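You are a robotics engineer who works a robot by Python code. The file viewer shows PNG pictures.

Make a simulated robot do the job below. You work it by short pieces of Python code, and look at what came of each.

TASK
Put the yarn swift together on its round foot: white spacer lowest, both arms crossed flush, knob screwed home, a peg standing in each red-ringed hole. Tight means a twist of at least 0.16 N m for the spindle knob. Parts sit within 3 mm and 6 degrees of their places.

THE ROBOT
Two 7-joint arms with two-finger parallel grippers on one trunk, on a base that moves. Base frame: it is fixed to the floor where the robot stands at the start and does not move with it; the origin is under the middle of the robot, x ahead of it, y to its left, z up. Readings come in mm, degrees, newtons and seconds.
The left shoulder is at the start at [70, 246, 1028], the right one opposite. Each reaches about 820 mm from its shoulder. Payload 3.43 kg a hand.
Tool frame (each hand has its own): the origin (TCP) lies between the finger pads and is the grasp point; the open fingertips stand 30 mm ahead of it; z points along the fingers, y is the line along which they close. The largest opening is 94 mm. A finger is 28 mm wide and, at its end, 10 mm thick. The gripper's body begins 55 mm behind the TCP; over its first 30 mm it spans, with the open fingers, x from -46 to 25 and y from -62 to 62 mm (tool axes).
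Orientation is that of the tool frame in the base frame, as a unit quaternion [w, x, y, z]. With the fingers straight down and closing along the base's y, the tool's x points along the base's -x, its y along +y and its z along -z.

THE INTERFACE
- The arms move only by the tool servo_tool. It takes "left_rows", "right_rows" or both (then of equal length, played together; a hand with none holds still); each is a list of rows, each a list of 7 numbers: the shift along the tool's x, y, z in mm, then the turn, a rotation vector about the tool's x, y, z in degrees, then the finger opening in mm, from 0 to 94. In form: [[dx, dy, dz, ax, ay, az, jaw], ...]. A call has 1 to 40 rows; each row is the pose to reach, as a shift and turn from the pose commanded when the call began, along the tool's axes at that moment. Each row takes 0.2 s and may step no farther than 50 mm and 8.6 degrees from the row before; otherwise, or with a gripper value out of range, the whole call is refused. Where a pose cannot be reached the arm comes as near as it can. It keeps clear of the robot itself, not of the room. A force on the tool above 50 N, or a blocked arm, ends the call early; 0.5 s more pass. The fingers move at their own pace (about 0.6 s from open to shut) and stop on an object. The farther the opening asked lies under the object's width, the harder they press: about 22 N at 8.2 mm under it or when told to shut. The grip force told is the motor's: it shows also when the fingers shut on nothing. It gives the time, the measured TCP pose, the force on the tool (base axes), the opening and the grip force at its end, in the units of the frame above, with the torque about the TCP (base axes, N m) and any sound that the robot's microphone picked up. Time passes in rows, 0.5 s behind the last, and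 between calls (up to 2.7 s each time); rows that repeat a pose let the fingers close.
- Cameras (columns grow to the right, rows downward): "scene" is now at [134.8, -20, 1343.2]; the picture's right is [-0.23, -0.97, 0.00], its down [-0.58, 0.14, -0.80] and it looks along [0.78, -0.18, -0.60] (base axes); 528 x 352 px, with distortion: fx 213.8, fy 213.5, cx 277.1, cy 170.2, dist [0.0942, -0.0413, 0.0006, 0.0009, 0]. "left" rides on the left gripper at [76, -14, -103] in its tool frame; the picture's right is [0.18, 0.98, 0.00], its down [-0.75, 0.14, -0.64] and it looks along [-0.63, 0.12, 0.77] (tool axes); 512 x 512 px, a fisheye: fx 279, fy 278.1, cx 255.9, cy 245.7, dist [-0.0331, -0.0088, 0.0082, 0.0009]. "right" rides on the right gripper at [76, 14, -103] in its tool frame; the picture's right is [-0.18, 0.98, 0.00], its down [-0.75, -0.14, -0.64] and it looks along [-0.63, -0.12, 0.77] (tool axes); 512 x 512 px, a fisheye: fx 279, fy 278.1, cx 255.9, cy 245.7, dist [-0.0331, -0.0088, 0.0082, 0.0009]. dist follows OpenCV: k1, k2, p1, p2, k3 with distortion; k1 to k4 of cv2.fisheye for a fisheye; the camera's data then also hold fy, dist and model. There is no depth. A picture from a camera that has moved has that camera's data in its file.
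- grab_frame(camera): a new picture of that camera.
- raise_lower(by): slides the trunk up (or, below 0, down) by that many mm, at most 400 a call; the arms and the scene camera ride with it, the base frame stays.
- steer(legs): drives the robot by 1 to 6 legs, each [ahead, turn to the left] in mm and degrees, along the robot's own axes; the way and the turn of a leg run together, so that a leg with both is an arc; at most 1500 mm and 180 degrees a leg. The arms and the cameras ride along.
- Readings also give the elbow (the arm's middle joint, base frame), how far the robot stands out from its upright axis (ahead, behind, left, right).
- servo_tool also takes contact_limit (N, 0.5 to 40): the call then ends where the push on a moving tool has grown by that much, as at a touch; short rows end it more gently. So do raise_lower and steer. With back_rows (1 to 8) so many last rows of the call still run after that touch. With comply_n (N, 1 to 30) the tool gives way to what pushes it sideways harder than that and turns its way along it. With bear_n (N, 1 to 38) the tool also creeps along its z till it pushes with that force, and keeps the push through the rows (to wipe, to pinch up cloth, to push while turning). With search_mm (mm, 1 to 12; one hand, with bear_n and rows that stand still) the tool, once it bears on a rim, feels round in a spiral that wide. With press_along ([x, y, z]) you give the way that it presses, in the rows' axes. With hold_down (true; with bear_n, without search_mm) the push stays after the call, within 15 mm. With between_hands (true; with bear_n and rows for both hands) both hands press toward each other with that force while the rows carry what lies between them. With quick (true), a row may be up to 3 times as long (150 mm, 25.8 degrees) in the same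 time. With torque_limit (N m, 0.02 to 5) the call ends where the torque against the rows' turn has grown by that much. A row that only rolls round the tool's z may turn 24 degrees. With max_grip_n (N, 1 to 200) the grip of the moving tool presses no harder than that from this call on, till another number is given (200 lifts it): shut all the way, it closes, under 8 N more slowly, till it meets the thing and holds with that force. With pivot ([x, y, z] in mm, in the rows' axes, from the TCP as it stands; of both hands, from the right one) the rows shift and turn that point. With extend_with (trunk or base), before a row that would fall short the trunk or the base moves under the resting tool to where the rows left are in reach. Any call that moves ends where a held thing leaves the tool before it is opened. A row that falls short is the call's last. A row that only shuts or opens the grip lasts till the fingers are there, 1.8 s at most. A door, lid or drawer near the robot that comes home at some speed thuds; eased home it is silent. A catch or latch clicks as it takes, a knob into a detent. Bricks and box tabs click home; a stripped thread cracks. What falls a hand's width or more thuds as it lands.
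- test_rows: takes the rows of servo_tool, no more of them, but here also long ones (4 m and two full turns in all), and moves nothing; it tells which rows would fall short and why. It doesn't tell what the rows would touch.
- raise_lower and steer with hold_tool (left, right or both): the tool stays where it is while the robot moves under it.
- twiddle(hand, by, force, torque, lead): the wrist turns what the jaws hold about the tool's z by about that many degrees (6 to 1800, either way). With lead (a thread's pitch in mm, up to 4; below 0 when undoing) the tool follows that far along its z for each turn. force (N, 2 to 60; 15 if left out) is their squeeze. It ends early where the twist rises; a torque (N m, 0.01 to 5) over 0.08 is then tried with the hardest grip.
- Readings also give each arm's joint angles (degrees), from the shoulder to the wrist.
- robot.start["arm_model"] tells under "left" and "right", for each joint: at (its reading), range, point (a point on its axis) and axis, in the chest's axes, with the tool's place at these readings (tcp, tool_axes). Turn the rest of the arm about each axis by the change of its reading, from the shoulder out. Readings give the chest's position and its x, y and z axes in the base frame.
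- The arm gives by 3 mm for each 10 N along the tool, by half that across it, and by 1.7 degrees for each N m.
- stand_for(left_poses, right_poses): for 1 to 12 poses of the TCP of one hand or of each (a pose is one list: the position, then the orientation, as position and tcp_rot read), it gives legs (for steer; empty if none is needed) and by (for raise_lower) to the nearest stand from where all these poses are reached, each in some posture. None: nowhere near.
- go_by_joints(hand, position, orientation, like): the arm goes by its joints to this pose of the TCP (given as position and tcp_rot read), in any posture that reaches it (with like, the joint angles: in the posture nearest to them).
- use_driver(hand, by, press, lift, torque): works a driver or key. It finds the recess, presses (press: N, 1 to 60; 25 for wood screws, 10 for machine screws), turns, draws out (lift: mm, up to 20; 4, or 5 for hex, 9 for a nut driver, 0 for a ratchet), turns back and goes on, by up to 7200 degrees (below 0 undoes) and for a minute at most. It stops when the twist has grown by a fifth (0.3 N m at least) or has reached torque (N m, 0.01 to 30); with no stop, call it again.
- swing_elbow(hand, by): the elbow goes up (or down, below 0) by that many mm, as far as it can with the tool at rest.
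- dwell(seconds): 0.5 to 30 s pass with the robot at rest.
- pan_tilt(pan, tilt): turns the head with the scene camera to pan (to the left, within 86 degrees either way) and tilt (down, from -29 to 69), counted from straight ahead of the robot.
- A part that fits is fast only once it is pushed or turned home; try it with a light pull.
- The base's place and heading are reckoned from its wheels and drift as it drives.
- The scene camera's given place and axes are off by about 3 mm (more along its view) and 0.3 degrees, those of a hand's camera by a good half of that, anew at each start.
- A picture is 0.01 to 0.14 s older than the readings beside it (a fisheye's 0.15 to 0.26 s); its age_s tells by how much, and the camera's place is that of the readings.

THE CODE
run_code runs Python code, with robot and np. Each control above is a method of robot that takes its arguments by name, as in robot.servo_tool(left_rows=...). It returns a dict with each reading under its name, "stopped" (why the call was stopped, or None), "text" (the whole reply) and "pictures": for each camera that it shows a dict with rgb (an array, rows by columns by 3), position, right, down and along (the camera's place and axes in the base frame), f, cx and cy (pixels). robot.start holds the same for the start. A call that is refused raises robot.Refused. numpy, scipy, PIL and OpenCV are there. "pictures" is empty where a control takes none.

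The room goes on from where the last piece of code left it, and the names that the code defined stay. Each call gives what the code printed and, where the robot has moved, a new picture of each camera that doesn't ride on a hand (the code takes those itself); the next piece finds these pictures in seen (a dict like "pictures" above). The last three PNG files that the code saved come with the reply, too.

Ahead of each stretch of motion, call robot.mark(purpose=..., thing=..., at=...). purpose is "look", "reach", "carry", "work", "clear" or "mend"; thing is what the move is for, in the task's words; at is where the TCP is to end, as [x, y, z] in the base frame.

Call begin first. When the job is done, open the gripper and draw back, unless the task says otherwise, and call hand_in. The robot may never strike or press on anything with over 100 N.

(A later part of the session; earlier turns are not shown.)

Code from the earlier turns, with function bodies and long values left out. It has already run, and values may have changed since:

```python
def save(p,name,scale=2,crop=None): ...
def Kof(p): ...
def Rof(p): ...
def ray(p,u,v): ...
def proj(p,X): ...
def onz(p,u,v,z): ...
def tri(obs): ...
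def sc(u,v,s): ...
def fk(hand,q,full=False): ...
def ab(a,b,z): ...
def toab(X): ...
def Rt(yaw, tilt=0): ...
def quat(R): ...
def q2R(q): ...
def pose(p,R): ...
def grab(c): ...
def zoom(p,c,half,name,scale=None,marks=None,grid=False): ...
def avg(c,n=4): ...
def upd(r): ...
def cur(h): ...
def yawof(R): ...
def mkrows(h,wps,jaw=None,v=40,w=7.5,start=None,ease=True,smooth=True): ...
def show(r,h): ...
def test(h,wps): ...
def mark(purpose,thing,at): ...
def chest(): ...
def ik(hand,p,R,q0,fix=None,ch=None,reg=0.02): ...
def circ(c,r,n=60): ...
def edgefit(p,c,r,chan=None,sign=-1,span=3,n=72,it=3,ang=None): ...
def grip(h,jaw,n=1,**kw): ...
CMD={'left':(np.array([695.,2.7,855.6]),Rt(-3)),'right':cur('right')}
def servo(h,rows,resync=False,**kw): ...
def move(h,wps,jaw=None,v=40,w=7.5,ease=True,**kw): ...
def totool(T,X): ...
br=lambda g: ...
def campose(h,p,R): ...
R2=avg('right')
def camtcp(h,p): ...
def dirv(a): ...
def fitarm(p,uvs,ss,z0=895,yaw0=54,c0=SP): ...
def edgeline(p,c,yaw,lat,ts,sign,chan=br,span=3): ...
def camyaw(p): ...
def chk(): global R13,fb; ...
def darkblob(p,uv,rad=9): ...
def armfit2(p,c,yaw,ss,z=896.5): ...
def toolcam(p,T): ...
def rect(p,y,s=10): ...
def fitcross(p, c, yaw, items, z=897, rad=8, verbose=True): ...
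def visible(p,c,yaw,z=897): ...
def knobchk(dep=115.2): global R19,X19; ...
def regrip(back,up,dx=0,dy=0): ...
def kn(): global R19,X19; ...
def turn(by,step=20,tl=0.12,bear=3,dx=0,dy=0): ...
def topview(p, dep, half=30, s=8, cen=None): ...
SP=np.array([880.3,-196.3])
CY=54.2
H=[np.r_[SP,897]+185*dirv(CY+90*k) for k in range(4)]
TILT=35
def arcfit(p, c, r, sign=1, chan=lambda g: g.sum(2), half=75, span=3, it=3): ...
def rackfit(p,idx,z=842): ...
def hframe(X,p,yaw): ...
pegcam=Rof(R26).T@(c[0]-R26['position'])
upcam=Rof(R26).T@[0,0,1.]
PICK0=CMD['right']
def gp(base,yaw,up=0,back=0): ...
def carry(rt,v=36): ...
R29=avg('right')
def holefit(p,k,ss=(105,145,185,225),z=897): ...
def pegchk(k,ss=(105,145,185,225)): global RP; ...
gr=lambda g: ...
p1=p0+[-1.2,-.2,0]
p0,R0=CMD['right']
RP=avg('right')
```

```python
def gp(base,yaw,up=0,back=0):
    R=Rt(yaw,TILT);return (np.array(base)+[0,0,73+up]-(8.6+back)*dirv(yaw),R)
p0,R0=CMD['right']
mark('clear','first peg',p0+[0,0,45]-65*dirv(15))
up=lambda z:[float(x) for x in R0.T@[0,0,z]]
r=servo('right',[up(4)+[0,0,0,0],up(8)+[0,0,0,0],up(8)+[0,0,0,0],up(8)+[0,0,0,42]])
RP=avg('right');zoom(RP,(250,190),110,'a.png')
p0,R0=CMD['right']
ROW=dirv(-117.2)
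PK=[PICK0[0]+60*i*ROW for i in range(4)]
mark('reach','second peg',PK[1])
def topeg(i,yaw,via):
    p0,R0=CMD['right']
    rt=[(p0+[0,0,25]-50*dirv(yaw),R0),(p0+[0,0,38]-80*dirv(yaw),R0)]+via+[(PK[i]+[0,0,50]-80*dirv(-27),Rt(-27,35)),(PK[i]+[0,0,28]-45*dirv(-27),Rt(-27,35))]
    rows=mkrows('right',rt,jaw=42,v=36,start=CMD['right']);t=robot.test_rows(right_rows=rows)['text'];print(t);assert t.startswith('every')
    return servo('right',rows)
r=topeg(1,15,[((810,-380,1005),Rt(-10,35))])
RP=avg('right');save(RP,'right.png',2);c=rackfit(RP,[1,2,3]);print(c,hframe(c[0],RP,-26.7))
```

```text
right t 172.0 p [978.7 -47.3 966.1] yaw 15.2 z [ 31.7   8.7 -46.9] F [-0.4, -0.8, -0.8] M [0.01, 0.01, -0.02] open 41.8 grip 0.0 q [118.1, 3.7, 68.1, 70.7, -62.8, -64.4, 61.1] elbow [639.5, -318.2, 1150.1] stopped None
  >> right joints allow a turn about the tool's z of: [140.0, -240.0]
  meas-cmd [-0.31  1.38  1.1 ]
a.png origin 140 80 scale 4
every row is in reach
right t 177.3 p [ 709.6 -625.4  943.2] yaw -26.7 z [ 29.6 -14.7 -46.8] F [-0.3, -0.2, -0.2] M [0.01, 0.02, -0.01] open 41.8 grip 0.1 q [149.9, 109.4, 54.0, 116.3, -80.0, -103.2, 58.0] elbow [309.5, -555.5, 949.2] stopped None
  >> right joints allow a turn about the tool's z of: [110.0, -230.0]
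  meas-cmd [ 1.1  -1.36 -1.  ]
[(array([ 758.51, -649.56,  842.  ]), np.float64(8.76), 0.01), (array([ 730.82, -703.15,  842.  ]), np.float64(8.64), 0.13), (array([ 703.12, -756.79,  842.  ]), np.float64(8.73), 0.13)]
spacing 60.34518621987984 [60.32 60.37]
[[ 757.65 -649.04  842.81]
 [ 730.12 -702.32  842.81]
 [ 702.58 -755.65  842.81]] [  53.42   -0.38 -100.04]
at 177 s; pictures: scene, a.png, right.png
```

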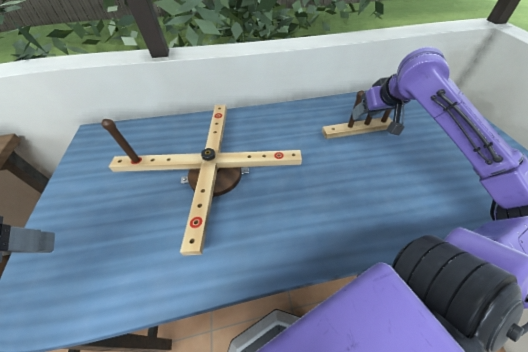

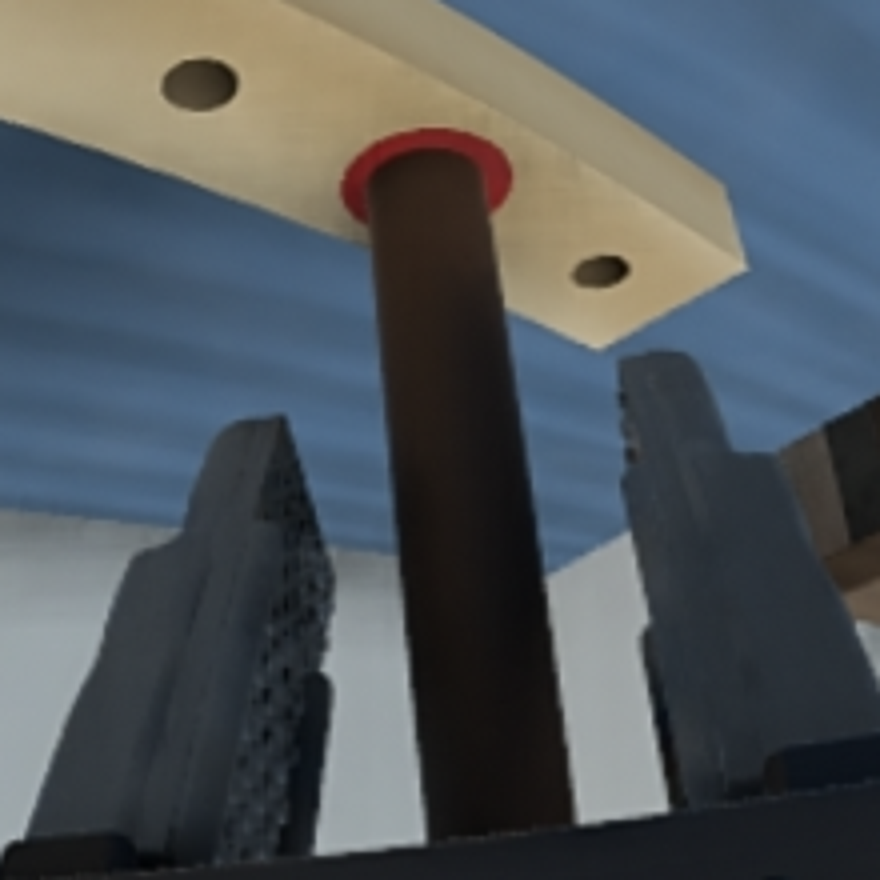

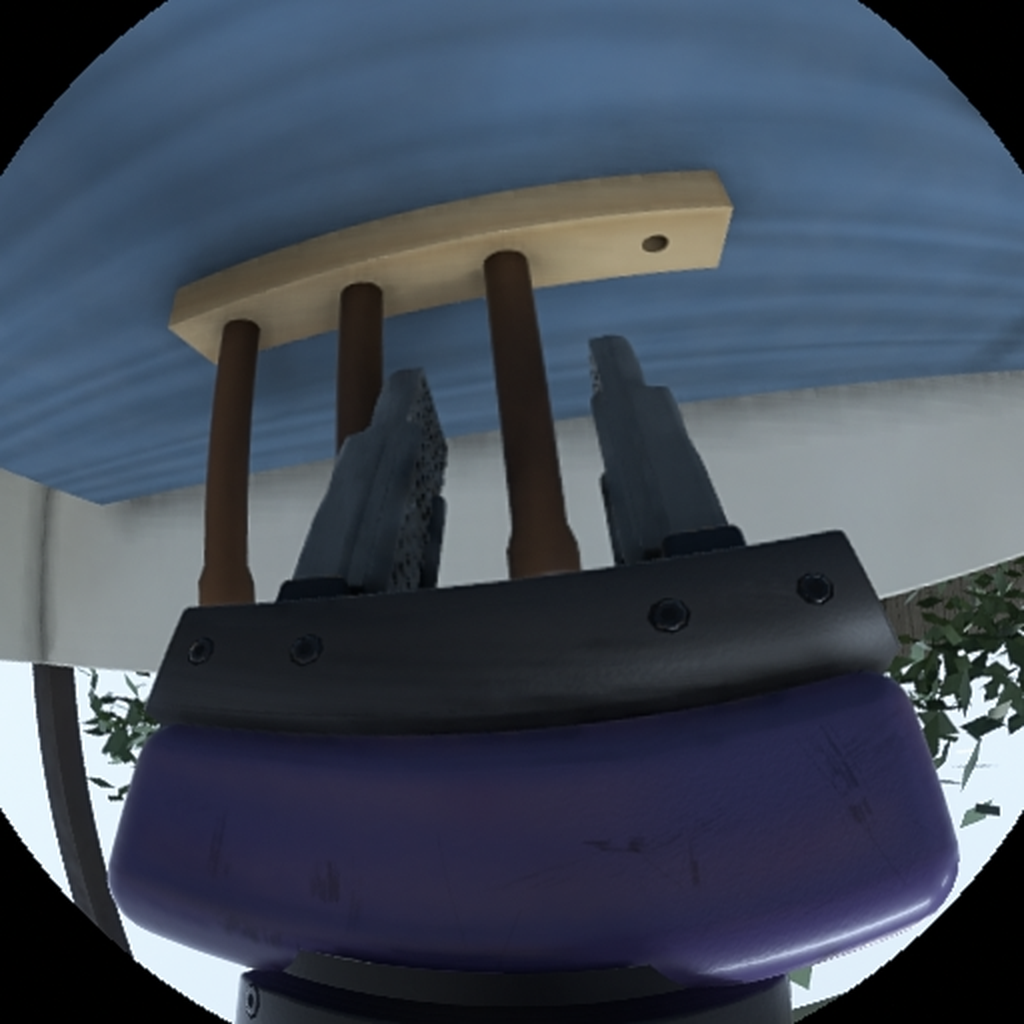

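```python
def takepeg(i,hf,idx):
    global pegcam,upcam,RP
    p0,R0=CMD['right'];tg=p0+(hf[0]-8.6)*dirv(-26.7)+hf[1]*dirv(63.3)+[0,0,hf[2]+72]
    rows=mkrows('right',[(tg,R0)],jaw=38,v=16,start=CMD['right']);rows+=[rows[-1][:6]+[38],rows[-1][:6]+[0],rows[-1][:6]+[0]]
    r=servo('right',rows)
    RP=p=avg('right');c=rackfit(p,idx,842.9);print(c,hframe(c[0],p,-26.7))
    pegcam=Rof(p).T@(c[0]-p['position']);upcam=Rof(p).T@[0,0,1.]
    assert 17<r['right_opening']<23
takepeg(1,hframe(c[0],RP,-26.7),[1,2,3])
p0,R0=CMD['right']
mark('carry','second peg',gp(H[3],-10)[0])
r=carry([(p0+[0,0,80],R0),((850,-540,1025),Rt(-21,35)),gp(H[3],-10,45),gp(H[3],-10,31)])
save(avg('right'),'right.png',2)
d=pegchk(3,(105,145,185))
print(edgefit(RP,RP['position']+Rof(RP)@pegcam+d,13,chan=gr,sign=1,span=2))
```

```text
right t 179.5 p [ 750.3 -644.6  915. ] yaw -26.9 z [ 29.5 -14.8 -46.8] F [0.1, -0.3, -0.3] M [0.0, 0.02, -0.02] open 21.2 grip 22.1 q [149.3, 101.7, 45.4, 107.7, -84.9, -89.1, 53.2] elbow [331.1, -567.5, 977.9] stopped None
  >> right joints allow a turn about the tool's z of: [120.0, -220.0]
  meas-cmd [ 1.93 -0.08 -1.16]
[(array([ 756.96, -650.03,  842.9 ]), np.float64(8.75), 0.11), (array([ 729.31, -703.48,  842.9 ]), np.float64(8.72), 0.13), (array([ 701.95, -756.75,  842.9 ]), np.float64(8.87), 0.11)]
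spacing 60.0299957053319 [60.18 59.88]
[[ 756.91 -650.    842.96]
 [ 729.27 -703.42  842.96]
 [ 701.92 -756.66  842.96]] [  8.74  -0.98 -71.23]
every row is in reach
right t 183.9 p [1021.4 -302.  1001.8] yaw -10.0 z [ 32.7  -5.4 -46.7] F [0.9, -0.3, -0.5] M [0.0, 0.0, 0.02] open 21.2 grip 22.2 q [122.6, 22.6, 58.7, 67.8, -60.1, -69.6, 62.7] elbow [604.4, -407.7, 1157.0] stopped None
  >> right joints allow a turn about the tool's z of: [160.0, -240.0]
  meas-cmd [-0.48  1.02  0.8 ]
Traceback (most recent call last):
  File "code84", line 15, in <module>
    d=pegchk(3,(105,145,185))
  File "code80", line 13, in pegchk
    RP=p=avg('right');h=holefit(p,k,ss)
                        ~~~~~~~^^^^^^^^
  File "code80", line 6, in holefit
    uv=darkblob(p,proj(p,X)[0],10);c=edgefit(p,onz(p,*uv,z),5,sign=1,span=1.5);cs.append(c[0])
  File "code47", line 6, in darkblob
    th=(w.min()+np.percentile(w,85))/2;m=np.clip(th-w,0,None);cy,cx=ndi.center_of_mass(m);u,v=max(u0-rad,0)+cx,v0-rad+cy
        ~~~~~^^
ValueError: zero-size array to reduction operation minimum which has no identity
at 184 s; pictures: scene, right.png
```

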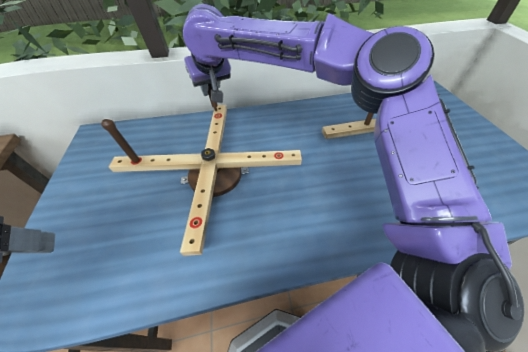

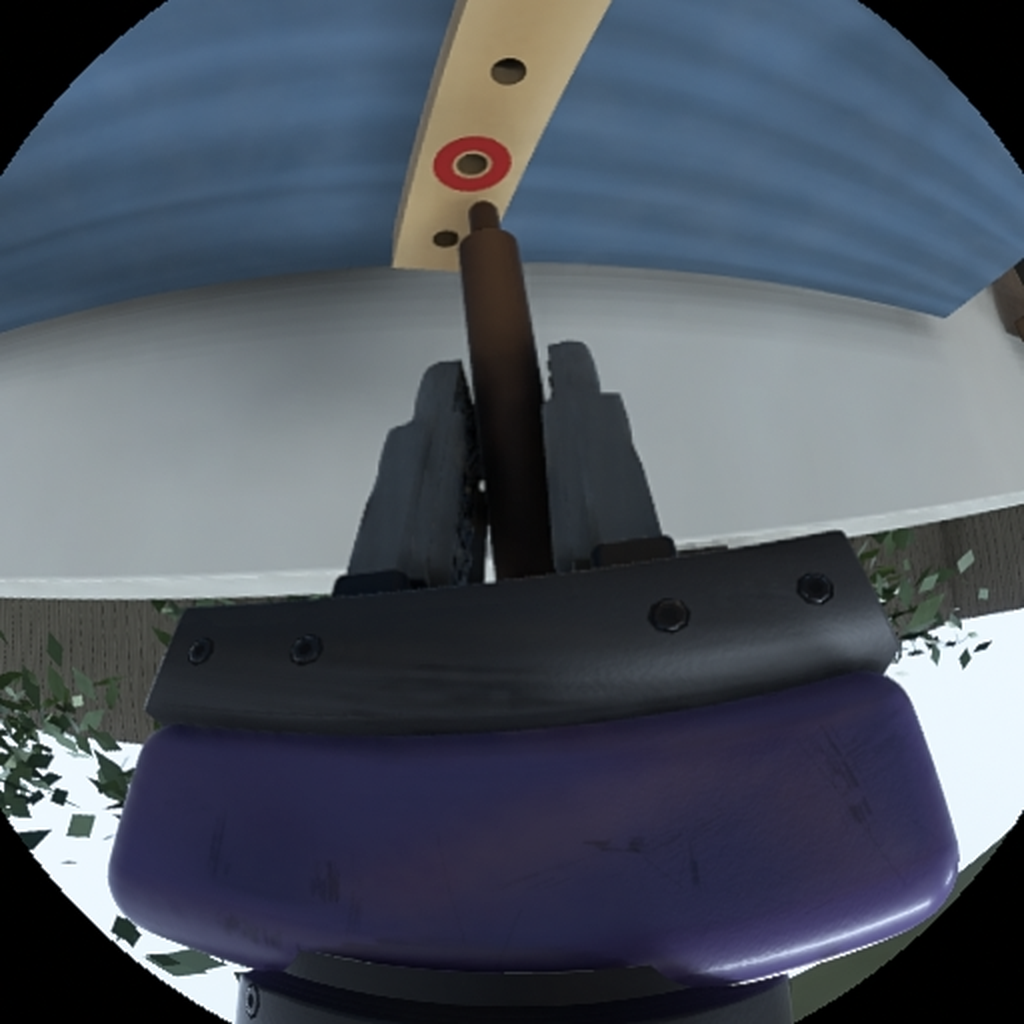

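```python
def ringfit(p,h):
    c,rr,e=edgefit(p,h,13,chan=gr,sign=1,span=2);print('ring r',rr,e,'->',p['position']+(c-p['position'])*12.93/rr)
d=pegchk(3,(145,185,225));sh=RP['position']+Rof(RP)@pegcam
ringfit(RP,sh+d)
print(arcfit(RP,sh,9,half=85)[0]-sh, arcfit(R29,R29['position']+Rof(R29)@pegcam,9,half=85)[0]-(R29['position']+Rof(R29)@pegcam))
```

```text
scale 1.0344 yaw -29.9 res 2.9 hole [1021.18 -301.22  901.8 ] at z0 [1025.19 -302.38  897.  ]
shoulder [1029.92 -304.42  929.56] hole-shoulder [ -8.74   3.2  -27.76] up [-0.23 -0.01 57.3 ]
a.png origin 198 60 scale 11
ring r 12.29 0.12 -> [1024.46 -304.81  894.54]
[-0.67  0.05  0.  ] [-1.17  1.09  0.  ]
at 184 s; pictures: a.png
```

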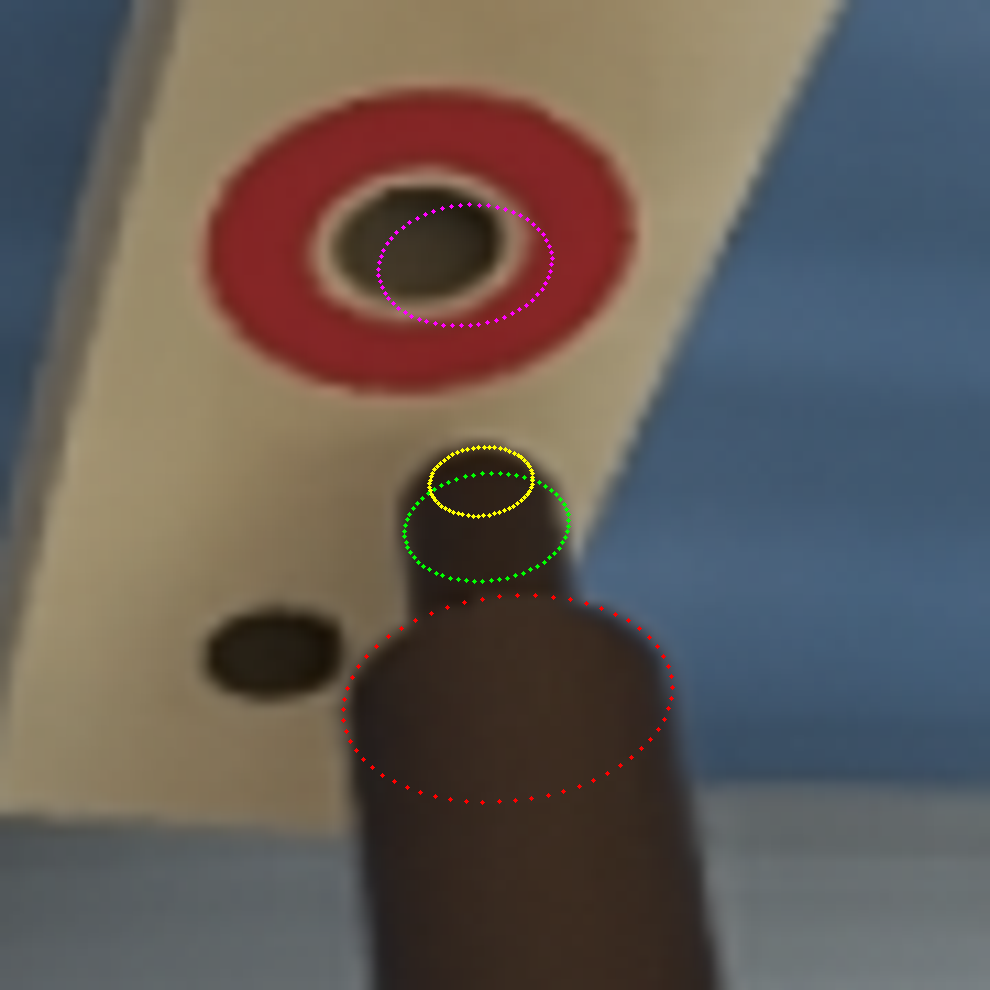

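```python
def holefit2(p,uvs,ss,z=895):
    cs=[edgefit(p,onz(p,*uv,z),5,sign=1,span=1.2) for uv in uvs];print([c[1:] for c in cs]);cs=np.array([c[0] for c in cs])
    A=np.c_[np.array(ss)-185.,np.ones(len(ss))];co=np.linalg.lstsq(A,cs,rcond=None)[0];scl=np.linalg.norm(co[0])
    h=p['position']+(co[1]-p['position'])/scl
    print('scale %.4f'%scl,'yaw %.1f'%np.degrees(np.arctan2(co[0][1],co[0][0])),'res',np.abs(A@co-cs).max().round(2),'hole',h,'at z0',co[1]);return h
h=holefit2(RP,[sc(508,71,2),sc(472,163,2),sc(445,239,2)],(145,185,225));print(h-sh);ringfit(RP,h)
print(camtcp('right',RP),cur('right')[0])
```

```text
[(np.float64(5.06), 0.07), (np.float64(5.02), 0.07), (np.float64(4.91), 0.18)]
scale 0.9956 yaw -36.5 res 0.03 hole [1024.49 -304.88  894.35] at z0 [1023.96 -304.72  895.  ]
[ -5.43  -0.46 -35.21]
ring r 12.95 0.1 -> [1024.43 -304.81  894.58]
[1021.24 -301.71 1000.69] [1021.4 -302.  1001.8]
at 184 s; pictures: none, as the robot has not moved
```

```python
def setpeg(d,extra=1.0):
    global RP
    p0,R0=CMD['right'];p1=p0+[d[0],d[1],0];m0=cur('right')[0]
    r=move('right',[(p1-[0,0,7],R0),(p1+[0,0,d[2]-extra],R0)],v=3,ease=False,contact_limit=3)
    print('went',cur('right')[0]-m0)
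    RP=p=avg('right');sh=p['position']+Rof(p)@pegcam
    zoom(p,(243,110),45,'a.png',marks=[proj(p,circ(sh,9)),proj(p,circ(sh,13))]);return r
r=setpeg(d*0+(h-sh))
```

```text
right t 186.8 p [1016.1 -303.3  977.5] yaw -10.1 z [ 32.7  -5.6 -46.7] F [0.4, -0.6, 1.6] M [-0.06, -0.03, -0.01] open 21.2 grip 22.5 q [122.0, 24.5, 57.4, 72.2, -63.7, -66.7, 65.1] elbow [600.1, -420.2, 1150.2] stopped stopped in row 12 (right hand): the force on the tool changed by as much as was asked; the commanded pose now lies on the row's line, as far along as the tool got
  >> right joints allow a turn about the tool's z of: [160.0, -240.0]
  >> stopped in row 12 (right hand): the force on the tool changed by as much as was asked; the commanded pose now lies on the row's line, as far along as the tool got
  meas-cmd [0. 0. 0.]
went [ -5.3  -1.3 -24.3]
a.png origin 198 65 scale 11
at 187 s; pictures: scene, a.png
```

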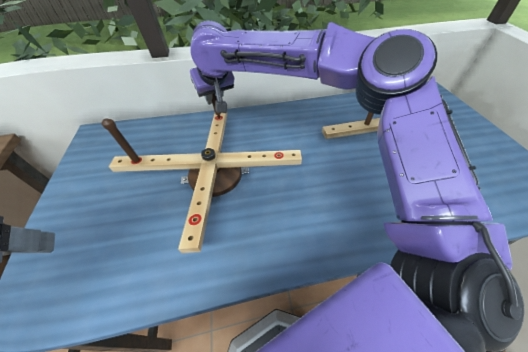

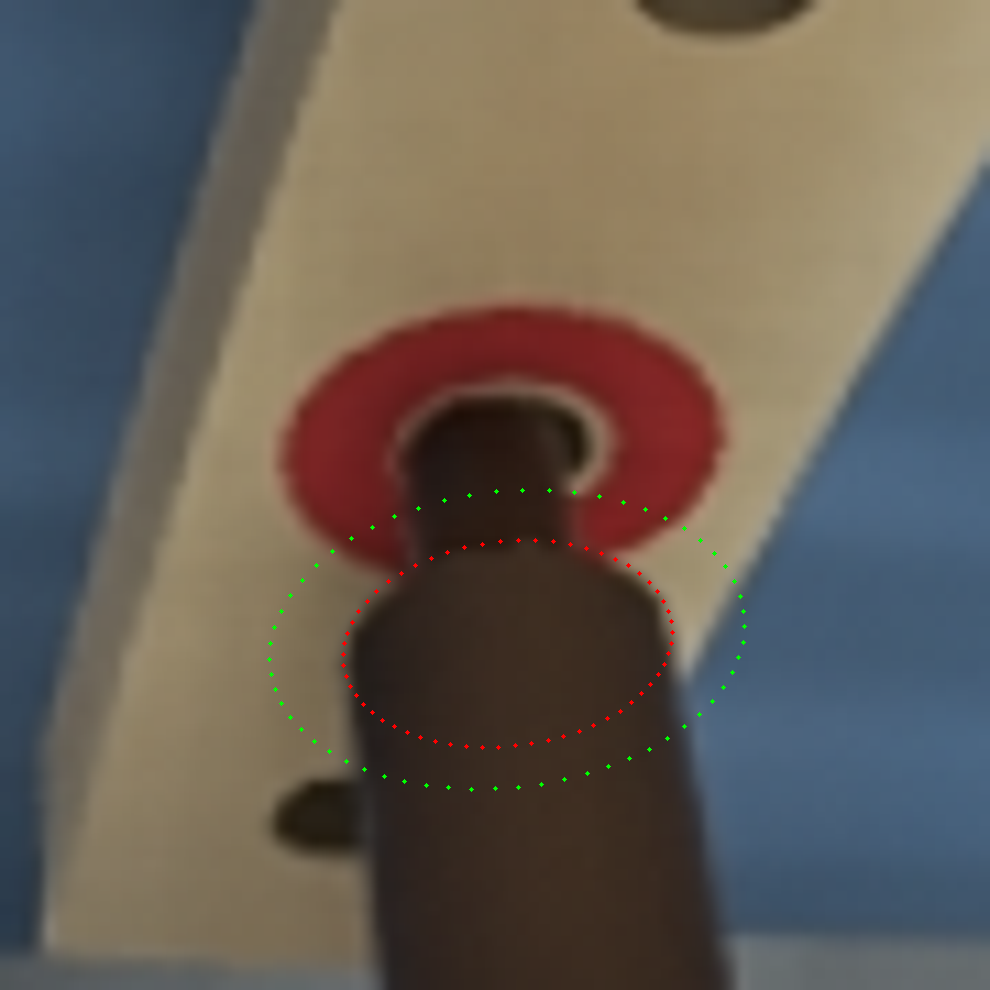

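```python
sh=RP['position']+Rof(RP)@pegcam
for dz in(18,17,16):
    c,rr,e=edgefit(RP,sh-[0,0,dz],13,chan=gr,sign=1,span=3,ang=np.arange(50,290,5));print(dz,c-sh,rr,e)
c,rr,e=edgefit(RP,sh-[0,0,17.3],13,chan=gr,sign=1,span=3,ang=np.arange(50,290,5));dd=c-sh
p0,R0=CMD['right'];p1=p0+[dd[0],dd[1],0]
mark('mend','second peg',p1-[0,0,12])
r=move('right',[(p0+[0,0,8],R0),(p1+[0,0,10],R0)],v=4,ease=False)
RP=avg('right');sh=RP['position']+Rof(RP)@pegcam
zoom(RP,(243,100),45,'a.png',marks=[proj(RP,circ(sh,9)),proj(RP,circ(sh-[0,0,18],3))])
for dz in(19,21,23):
    c,rr,e=edgefit(RP,sh-[0,0,dz],13,chan=gr,sign=1,span=3,ang=np.arange(40,300,5));print(dz,c-sh,rr,e,c)
```

```text
18 [  2.92   0.25 -18.  ] 12.83 0.15
17 [  1.9    0.55 -17.  ] 12.72 0.15
16 [  0.93   0.83 -16.  ] 12.62 0.15
right t 187.7 p [1017.5 -302.2  986.6] yaw -10.0 z [ 32.6  -5.5 -46.8] F [-0.4, 0.1, -0.3] M [0.0, -0.01, 0.01] open 21.2 grip 22.3 q [122.5, 23.9, 57.7, 70.9, -62.2, -67.7, 64.2] elbow [599.3, -415.4, 1155.9] stopped None
  >> right joints allow a turn about the tool's z of: [160.0, -240.0]
  meas-cmd [-0.8   0.64 -0.9 ]
a.png origin 198 55 scale 11
19 [  2.27   0.5  -19.  ] 13.07 0.15 [1028.03 -302.62  896.14]
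21 [  4.21  -0.05 -21.  ] 13.27 0.13 [1029.97 -303.17  894.14]
23 [  6.16  -0.6  -23.  ] 13.48 0.09 [1031.91 -303.72  892.14]
at 188 s; pictures: scene, a.png
```

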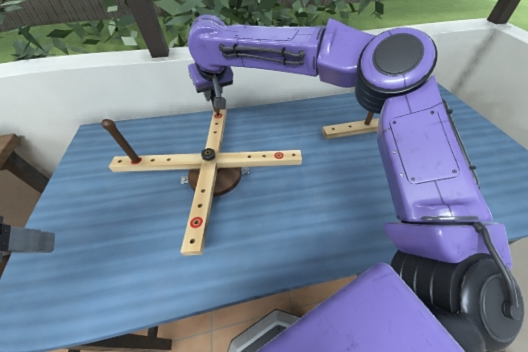

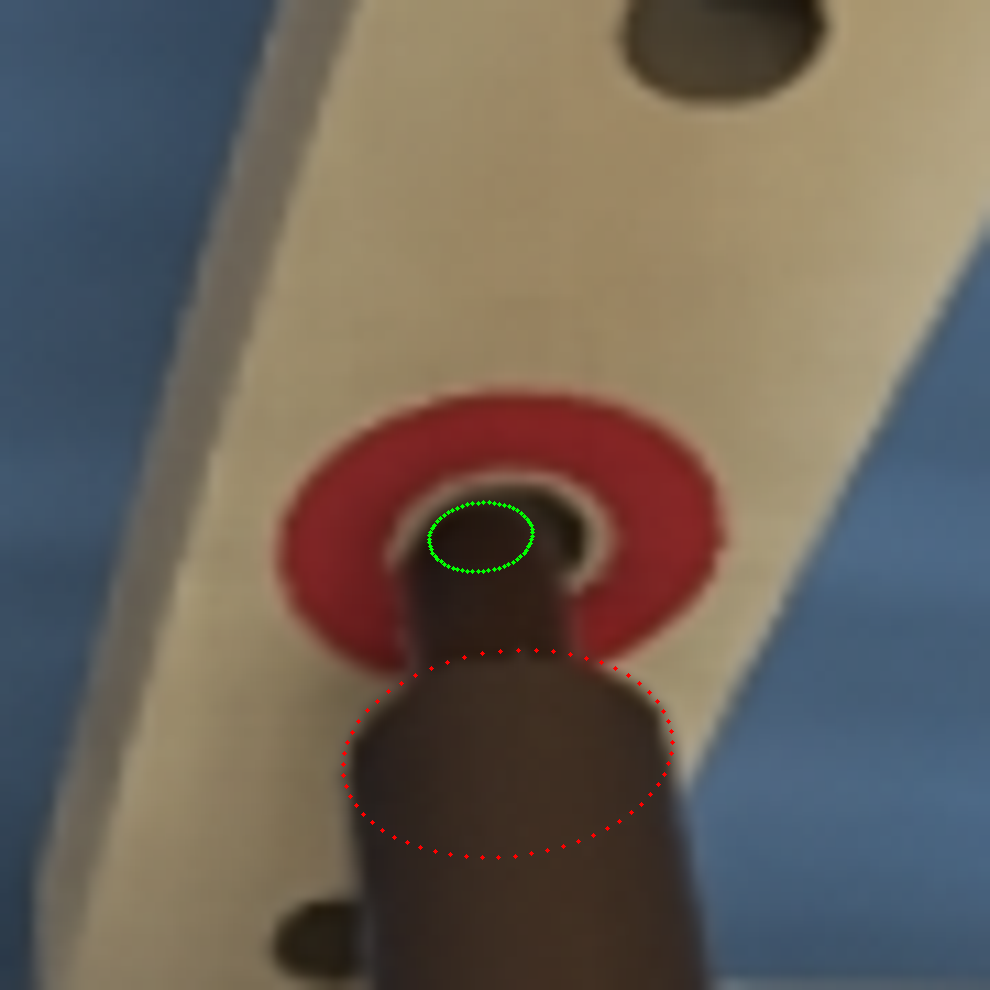

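```python
p0,R0=CMD['right'];p1=p0+[1.3,.9,0];m0=cur('right')[0]
mark('carry','second peg',p1-[0,0,21])
r=move('right',[(p1,R0),(p1-[0,0,22],R0)],v=2,ease=False,contact_limit=3)
print(cur('right')[0]-m0)
RP=p=avg('right');sh=p['position']+Rof(p)@pegcam
zoom(p,(243,110),45,'a.png',marks=[proj(p,circ(sh,9)),proj(p,circ(sh,13))])
```

```text
right t 190.0 p [1020.  -301.8  977.4] yaw -10.1 z [ 32.7  -5.6 -46.7] F [0.5, 0.1, 2.0] M [-0.01, -0.02, 0.0] open 21.2 grip 21.8 q [121.9, 23.6, 56.8, 71.0, -62.9, -66.3, 64.4] elbow [603.5, -414.0, 1155.7] stopped stopped in row 9 (right hand): the force on the tool changed by as much as was asked; the commanded pose now lies on the row's line, as far along as the tool got
  >> right joints allow a turn about the tool's z of: [160.0, -240.0]
  >> stopped in row 9 (right hand): the force on the tool changed by as much as was asked; the commanded pose now lies on the row's line, as far along as the tool got
  meas-cmd [0. 0. 0.]
[ 2.5  0.4 -9.2]
a.png origin 198 65 scale 11
at 190 s; pictures: scene, a.png
```

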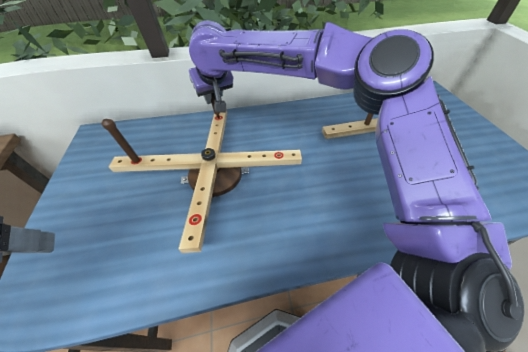

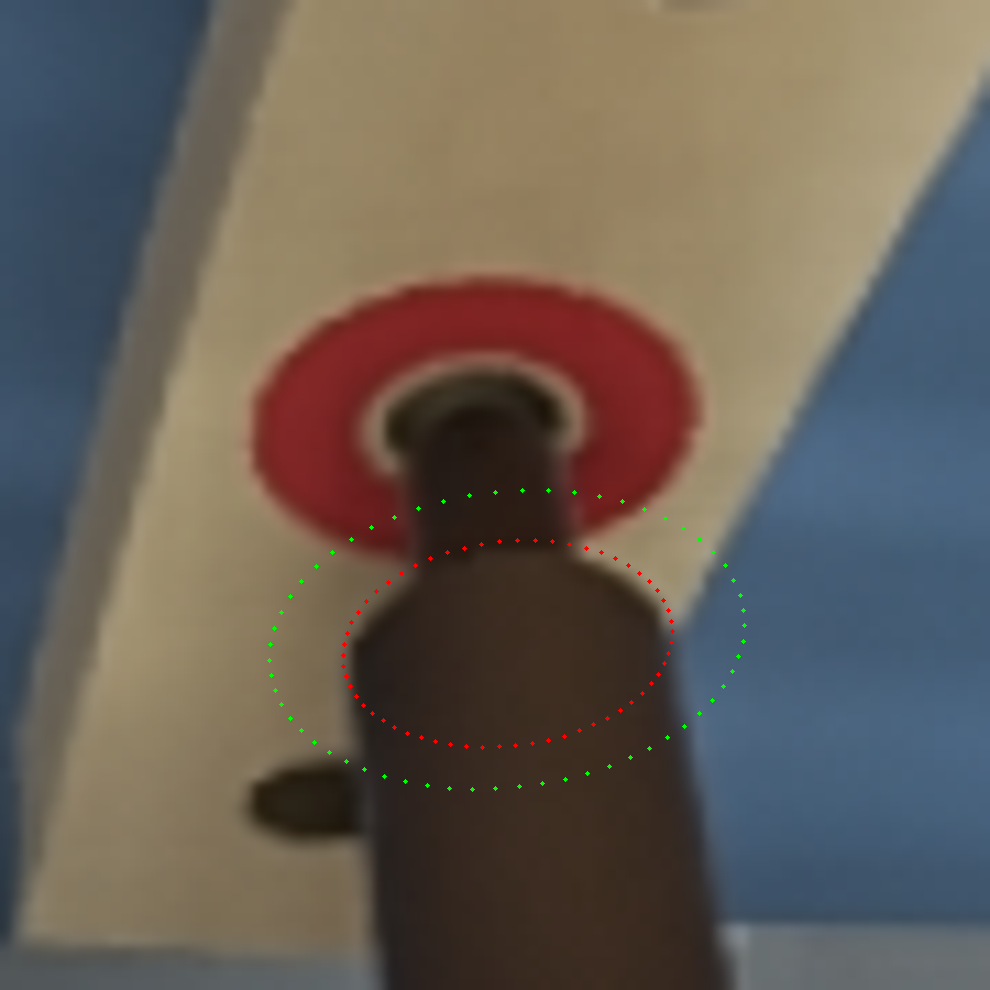

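```python
p0,R0=CMD['right'];p1=p0-2.1*dirv(-10)-.15*dirv(80);m0=cur('right')[0]
mark('mend','second peg',p1-[0,0,11])
r=move('right',[(p1,R0)],v=.6,ease=False,contact_limit=4)
print(cur('right')[0]-m0)
RP=p=avg('right');sh=p['position']+Rof(p)@pegcam
zoom(p,(243,110),45,'a.png',marks=[proj(p,circ(sh,9)),proj(p,circ(sh-[0,0,15],4.5))])
```

```text
right t 190.9 p [1017.9 -300.9  976.3] yaw -10.1 z [ 32.8  -5.6 -46.6] F [-0.1, -0.6, 2.4] M [-0.05, -0.06, 0.01] open 20.9 grip 22.4 q [122.2, 23.8, 56.6, 71.8, -63.3, -66.0, 64.8] elbow [601.3, -418.1, 1154.9] stopped None
  >> right joints allow a turn about the tool's z of: [160.0, -240.0]
  meas-cmd [-0.01  0.68 -1.1 ]
[-2.1  0.9 -1.1]
a.png origin 198 65 scale 11
at 191 s; pictures: scene, a.png
```

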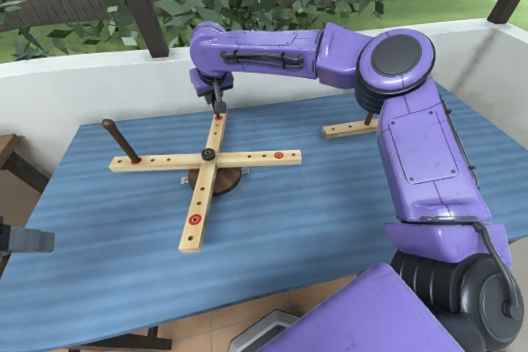

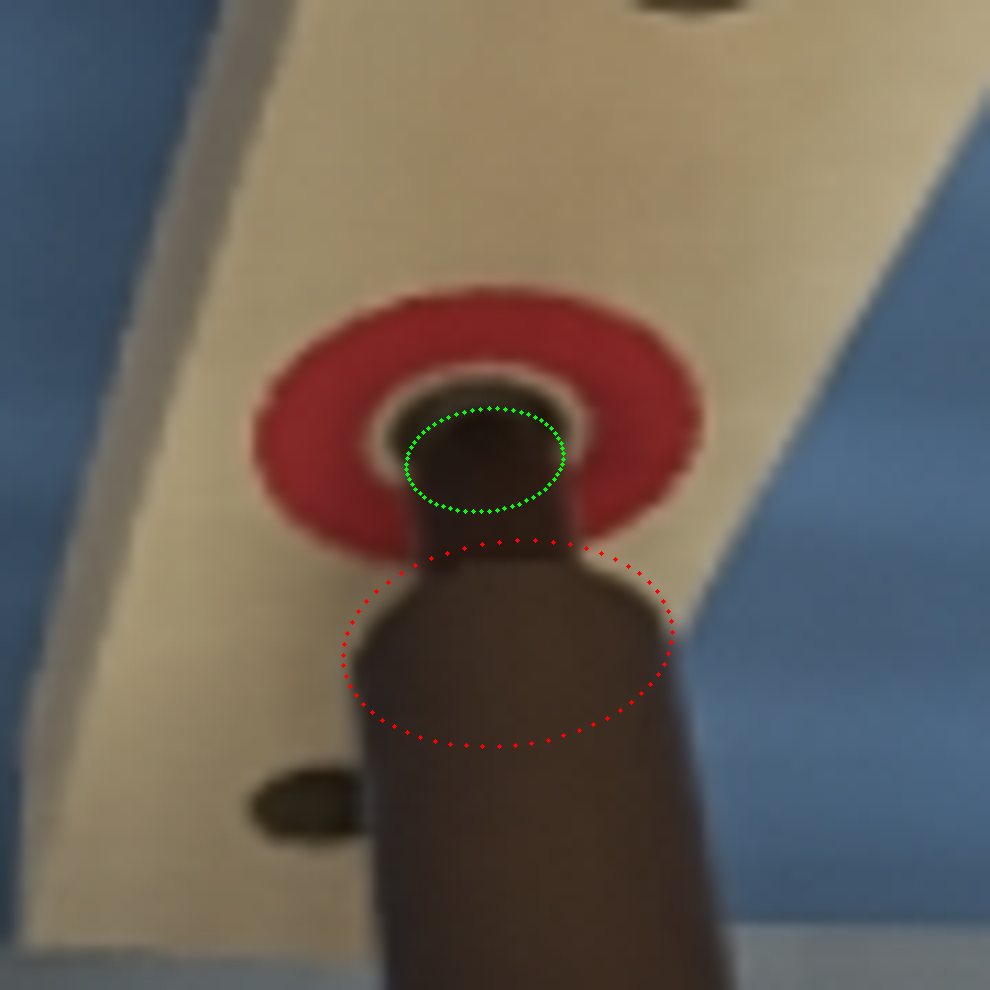

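```python
p0,R0=CMD['right'];p1=p0+[0,0,7];m0=cur('right')[0]
r=servo('right',[[*map(float,R0.T@x),0,0,0,0] for x in [np.array([0,0,3.5]),np.array([0,0,7.])]+[np.array([0,0,7.])-b*dirv(-10) for b in(.3,.9,1.5,2.0)]])
print(cur('right')[0]-m0)
RP=p=avg('right');sh=p['position']+Rof(p)@pegcam
zoom(p,(243,110),45,'a.png')
```

```text
right t 192.4 p [1015.9 -300.5  983.2] yaw -10.0 z [ 32.6  -5.5 -46.8] F [-0.5, 0.0, -0.1] M [0.01, -0.01, -0.02] open 20.9 grip 21.5 q [123.0, 24.0, 56.6, 71.9, -62.2, -66.8, 64.6] elbow [600.6, -419.3, 1158.0] stopped None
  >> right joints allow a turn about the tool's z of: [160.0, -240.0]
  meas-cmd [-0.04  0.74 -1.2 ]
[-2.   0.4  6.9]
a.png origin 198 65 scale 11
at 192 s; pictures: scene, a.png
```

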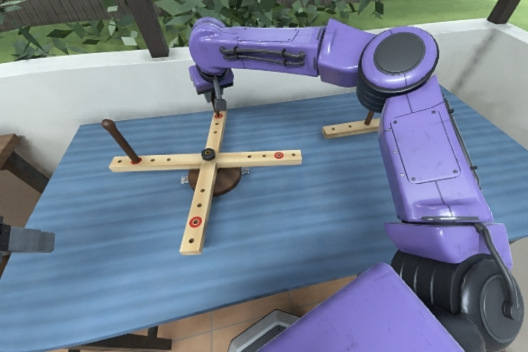

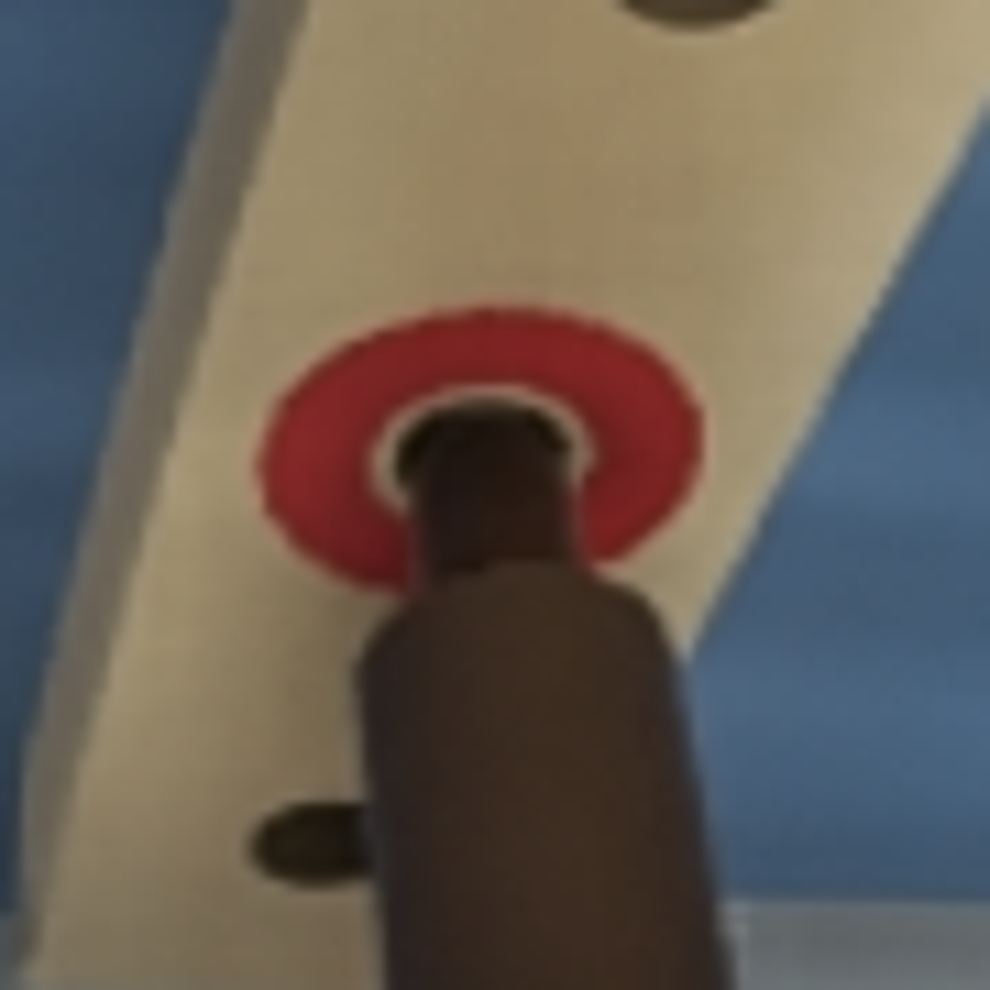

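```python
p0,R0=CMD['right'];p1=p0-.5*dirv(-10)-.3*dirv(80);m0=cur('right')[0]
mark('carry','second peg',p1-[0,0,17])
r=move('right',[(p1-[0,0,.5],R0),(p1-[0,0,18],R0)],v=2,ease=False,contact_limit=3)
print(cur('right')[0]-m0)
RP=p=avg('right');zoom(p,(243,110),45,'a.png')
```

```text
right t 194.8 p [1013.9 -301.   964.4] yaw -10.1 z [ 32.7  -5.6 -46.7] F [0.9, -0.2, 0.7] M [0.04, 0.02, -0.02] open 20.9 grip 22.2 q [122.4, 24.2, 55.2, 73.6, -64.2, -64.2, 65.7] elbow [601.8, -417.3, 1151.6] stopped None
  >> right joints allow a turn about the tool's z of: [160.0, -240.0]
  meas-cmd [-1.49  0.44 -2.  ]
[ -2.   -0.5 -18.8]
a.png origin 198 65 scale 11
at 195 s; pictures: scene, a.png
```

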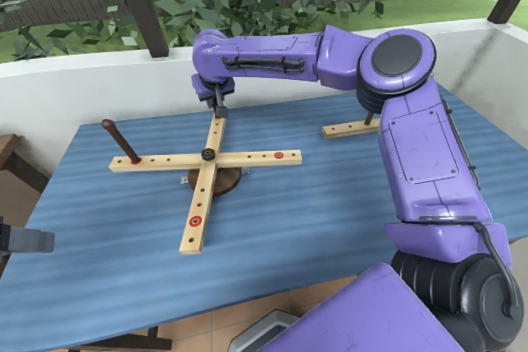

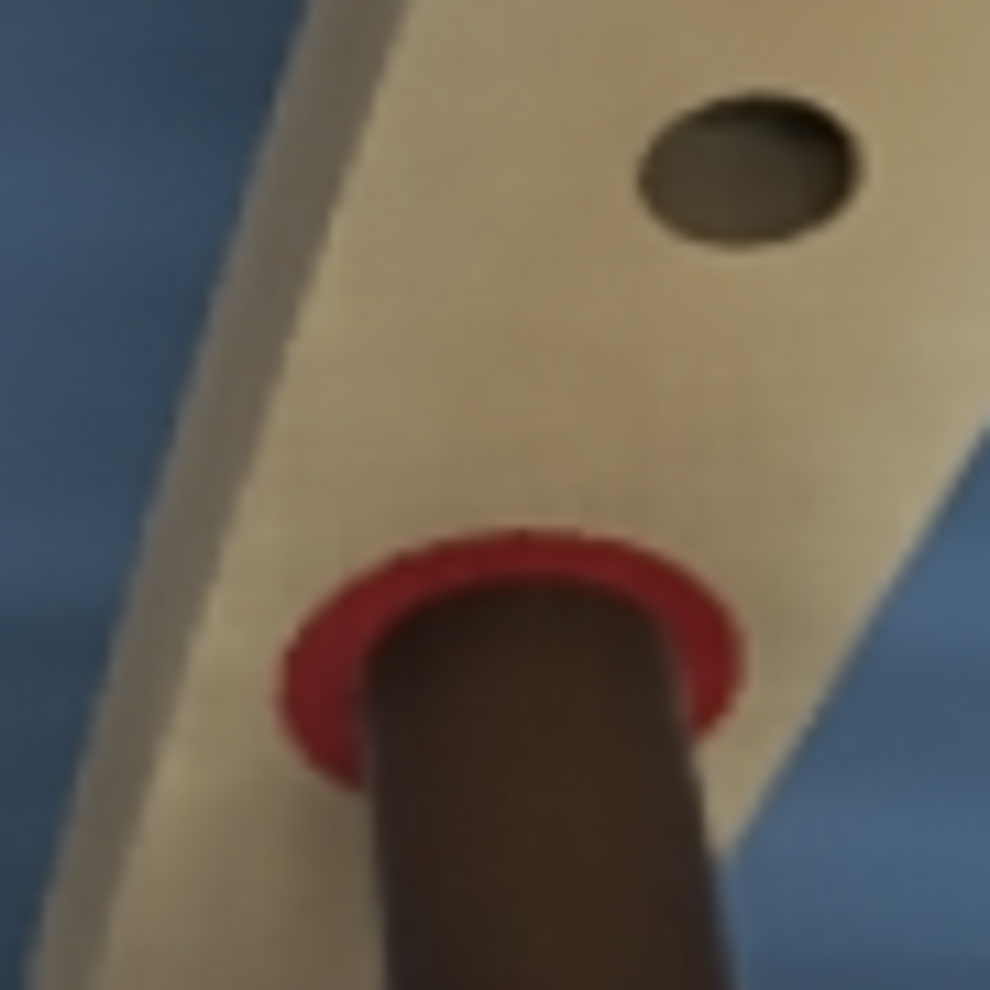

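```python
def release(name,yaw,lift=2):
    p0,R0=CMD['right']
    mark('clear',name,p0+[0,0,38]-80*dirv(yaw))
    u=[float(x) for x in R0.T@[0,0,lift]]
    r=servo('right',[u+[0,0,0,42],u+[0,0,0,42]])
    zoom(avg('right'),(250,190),110,'a.png')
release('second peg',-10)
mark('reach','third peg',PK[2])
def topeg(i,yaw,via):
    p0,R0=CMD['right']
    rt=[(p0+[0,0,25]-50*dirv(yaw),R0),(p0+[0,0,38]-80*dirv(yaw),R0)]+via+[(PK[i]+[0,0,70]-70*dirv(-27),Rt(-27,35)),(PK[i]+[0,0,32]-40*dirv(-27),Rt(-27,35))]
    rows=mkrows('right',rt,jaw=42,v=36,start=CMD['right']);t=robot.test_rows(right_rows=rows)['text'];print(t);assert t.startswith('every')
    return servo('right',rows)
r=topeg(2,-10,[((790,-500,1005),Rt(-20,35))])
RP=avg('right');save(RP,'right.png',2);c=rackfit(RP,[2,3],842.9);print(c,hframe(c[0],RP,-26.7))
```

```text
right t 195.4 p [1013.8 -300.1  965.2] yaw -10.0 z [ 32.6  -5.5 -46.8] F [0.8, 0.8, -0.3] M [0.01, 0.01, -0.02] open 42.0 grip 0.0 q [122.4, 24.1, 55.2, 73.4, -63.9, -64.4, 65.6] elbow [601.8, -417.3, 1151.6] stopped None
  >> right joints allow a turn about the tool's z of: [160.0, -240.0]
  meas-cmd [-1.59  1.34 -3.2 ]
a.png origin 140 80 scale 4
every row is in reach
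right t 201.3 p [ 687.8 -681.1  947.7] yaw -26.7 z [ 29.1 -14.9 -47.1] F [0.0, -0.3, 0.7] M [0.01, 0.02, 0.0] open 42.0 grip 0.0 q [148.0, 110.9, 59.6, 107.9, -77.8, -103.6, 47.1] elbow [305.1, -556.1, 945.0] stopped None
  >> right joints allow a turn about the tool's z of: [120.0, -220.0]
  meas-cmd [ 2.27 -1.43 -0.5 ]
[(array([ 730.27, -703.21,  842.9 ]), np.float64(8.51), 0.14), (array([ 703.23, -755.98,  842.9 ]), np.float64(8.63), 0.12)]
spacing 59.302935754079606 [59.3]
[[ 731.97 -704.22  841.18]
 [ 704.61 -757.62  841.18]] [  49.4     1.79 -106.31]
at 201 s; pictures: scene, a.png, right.png
```

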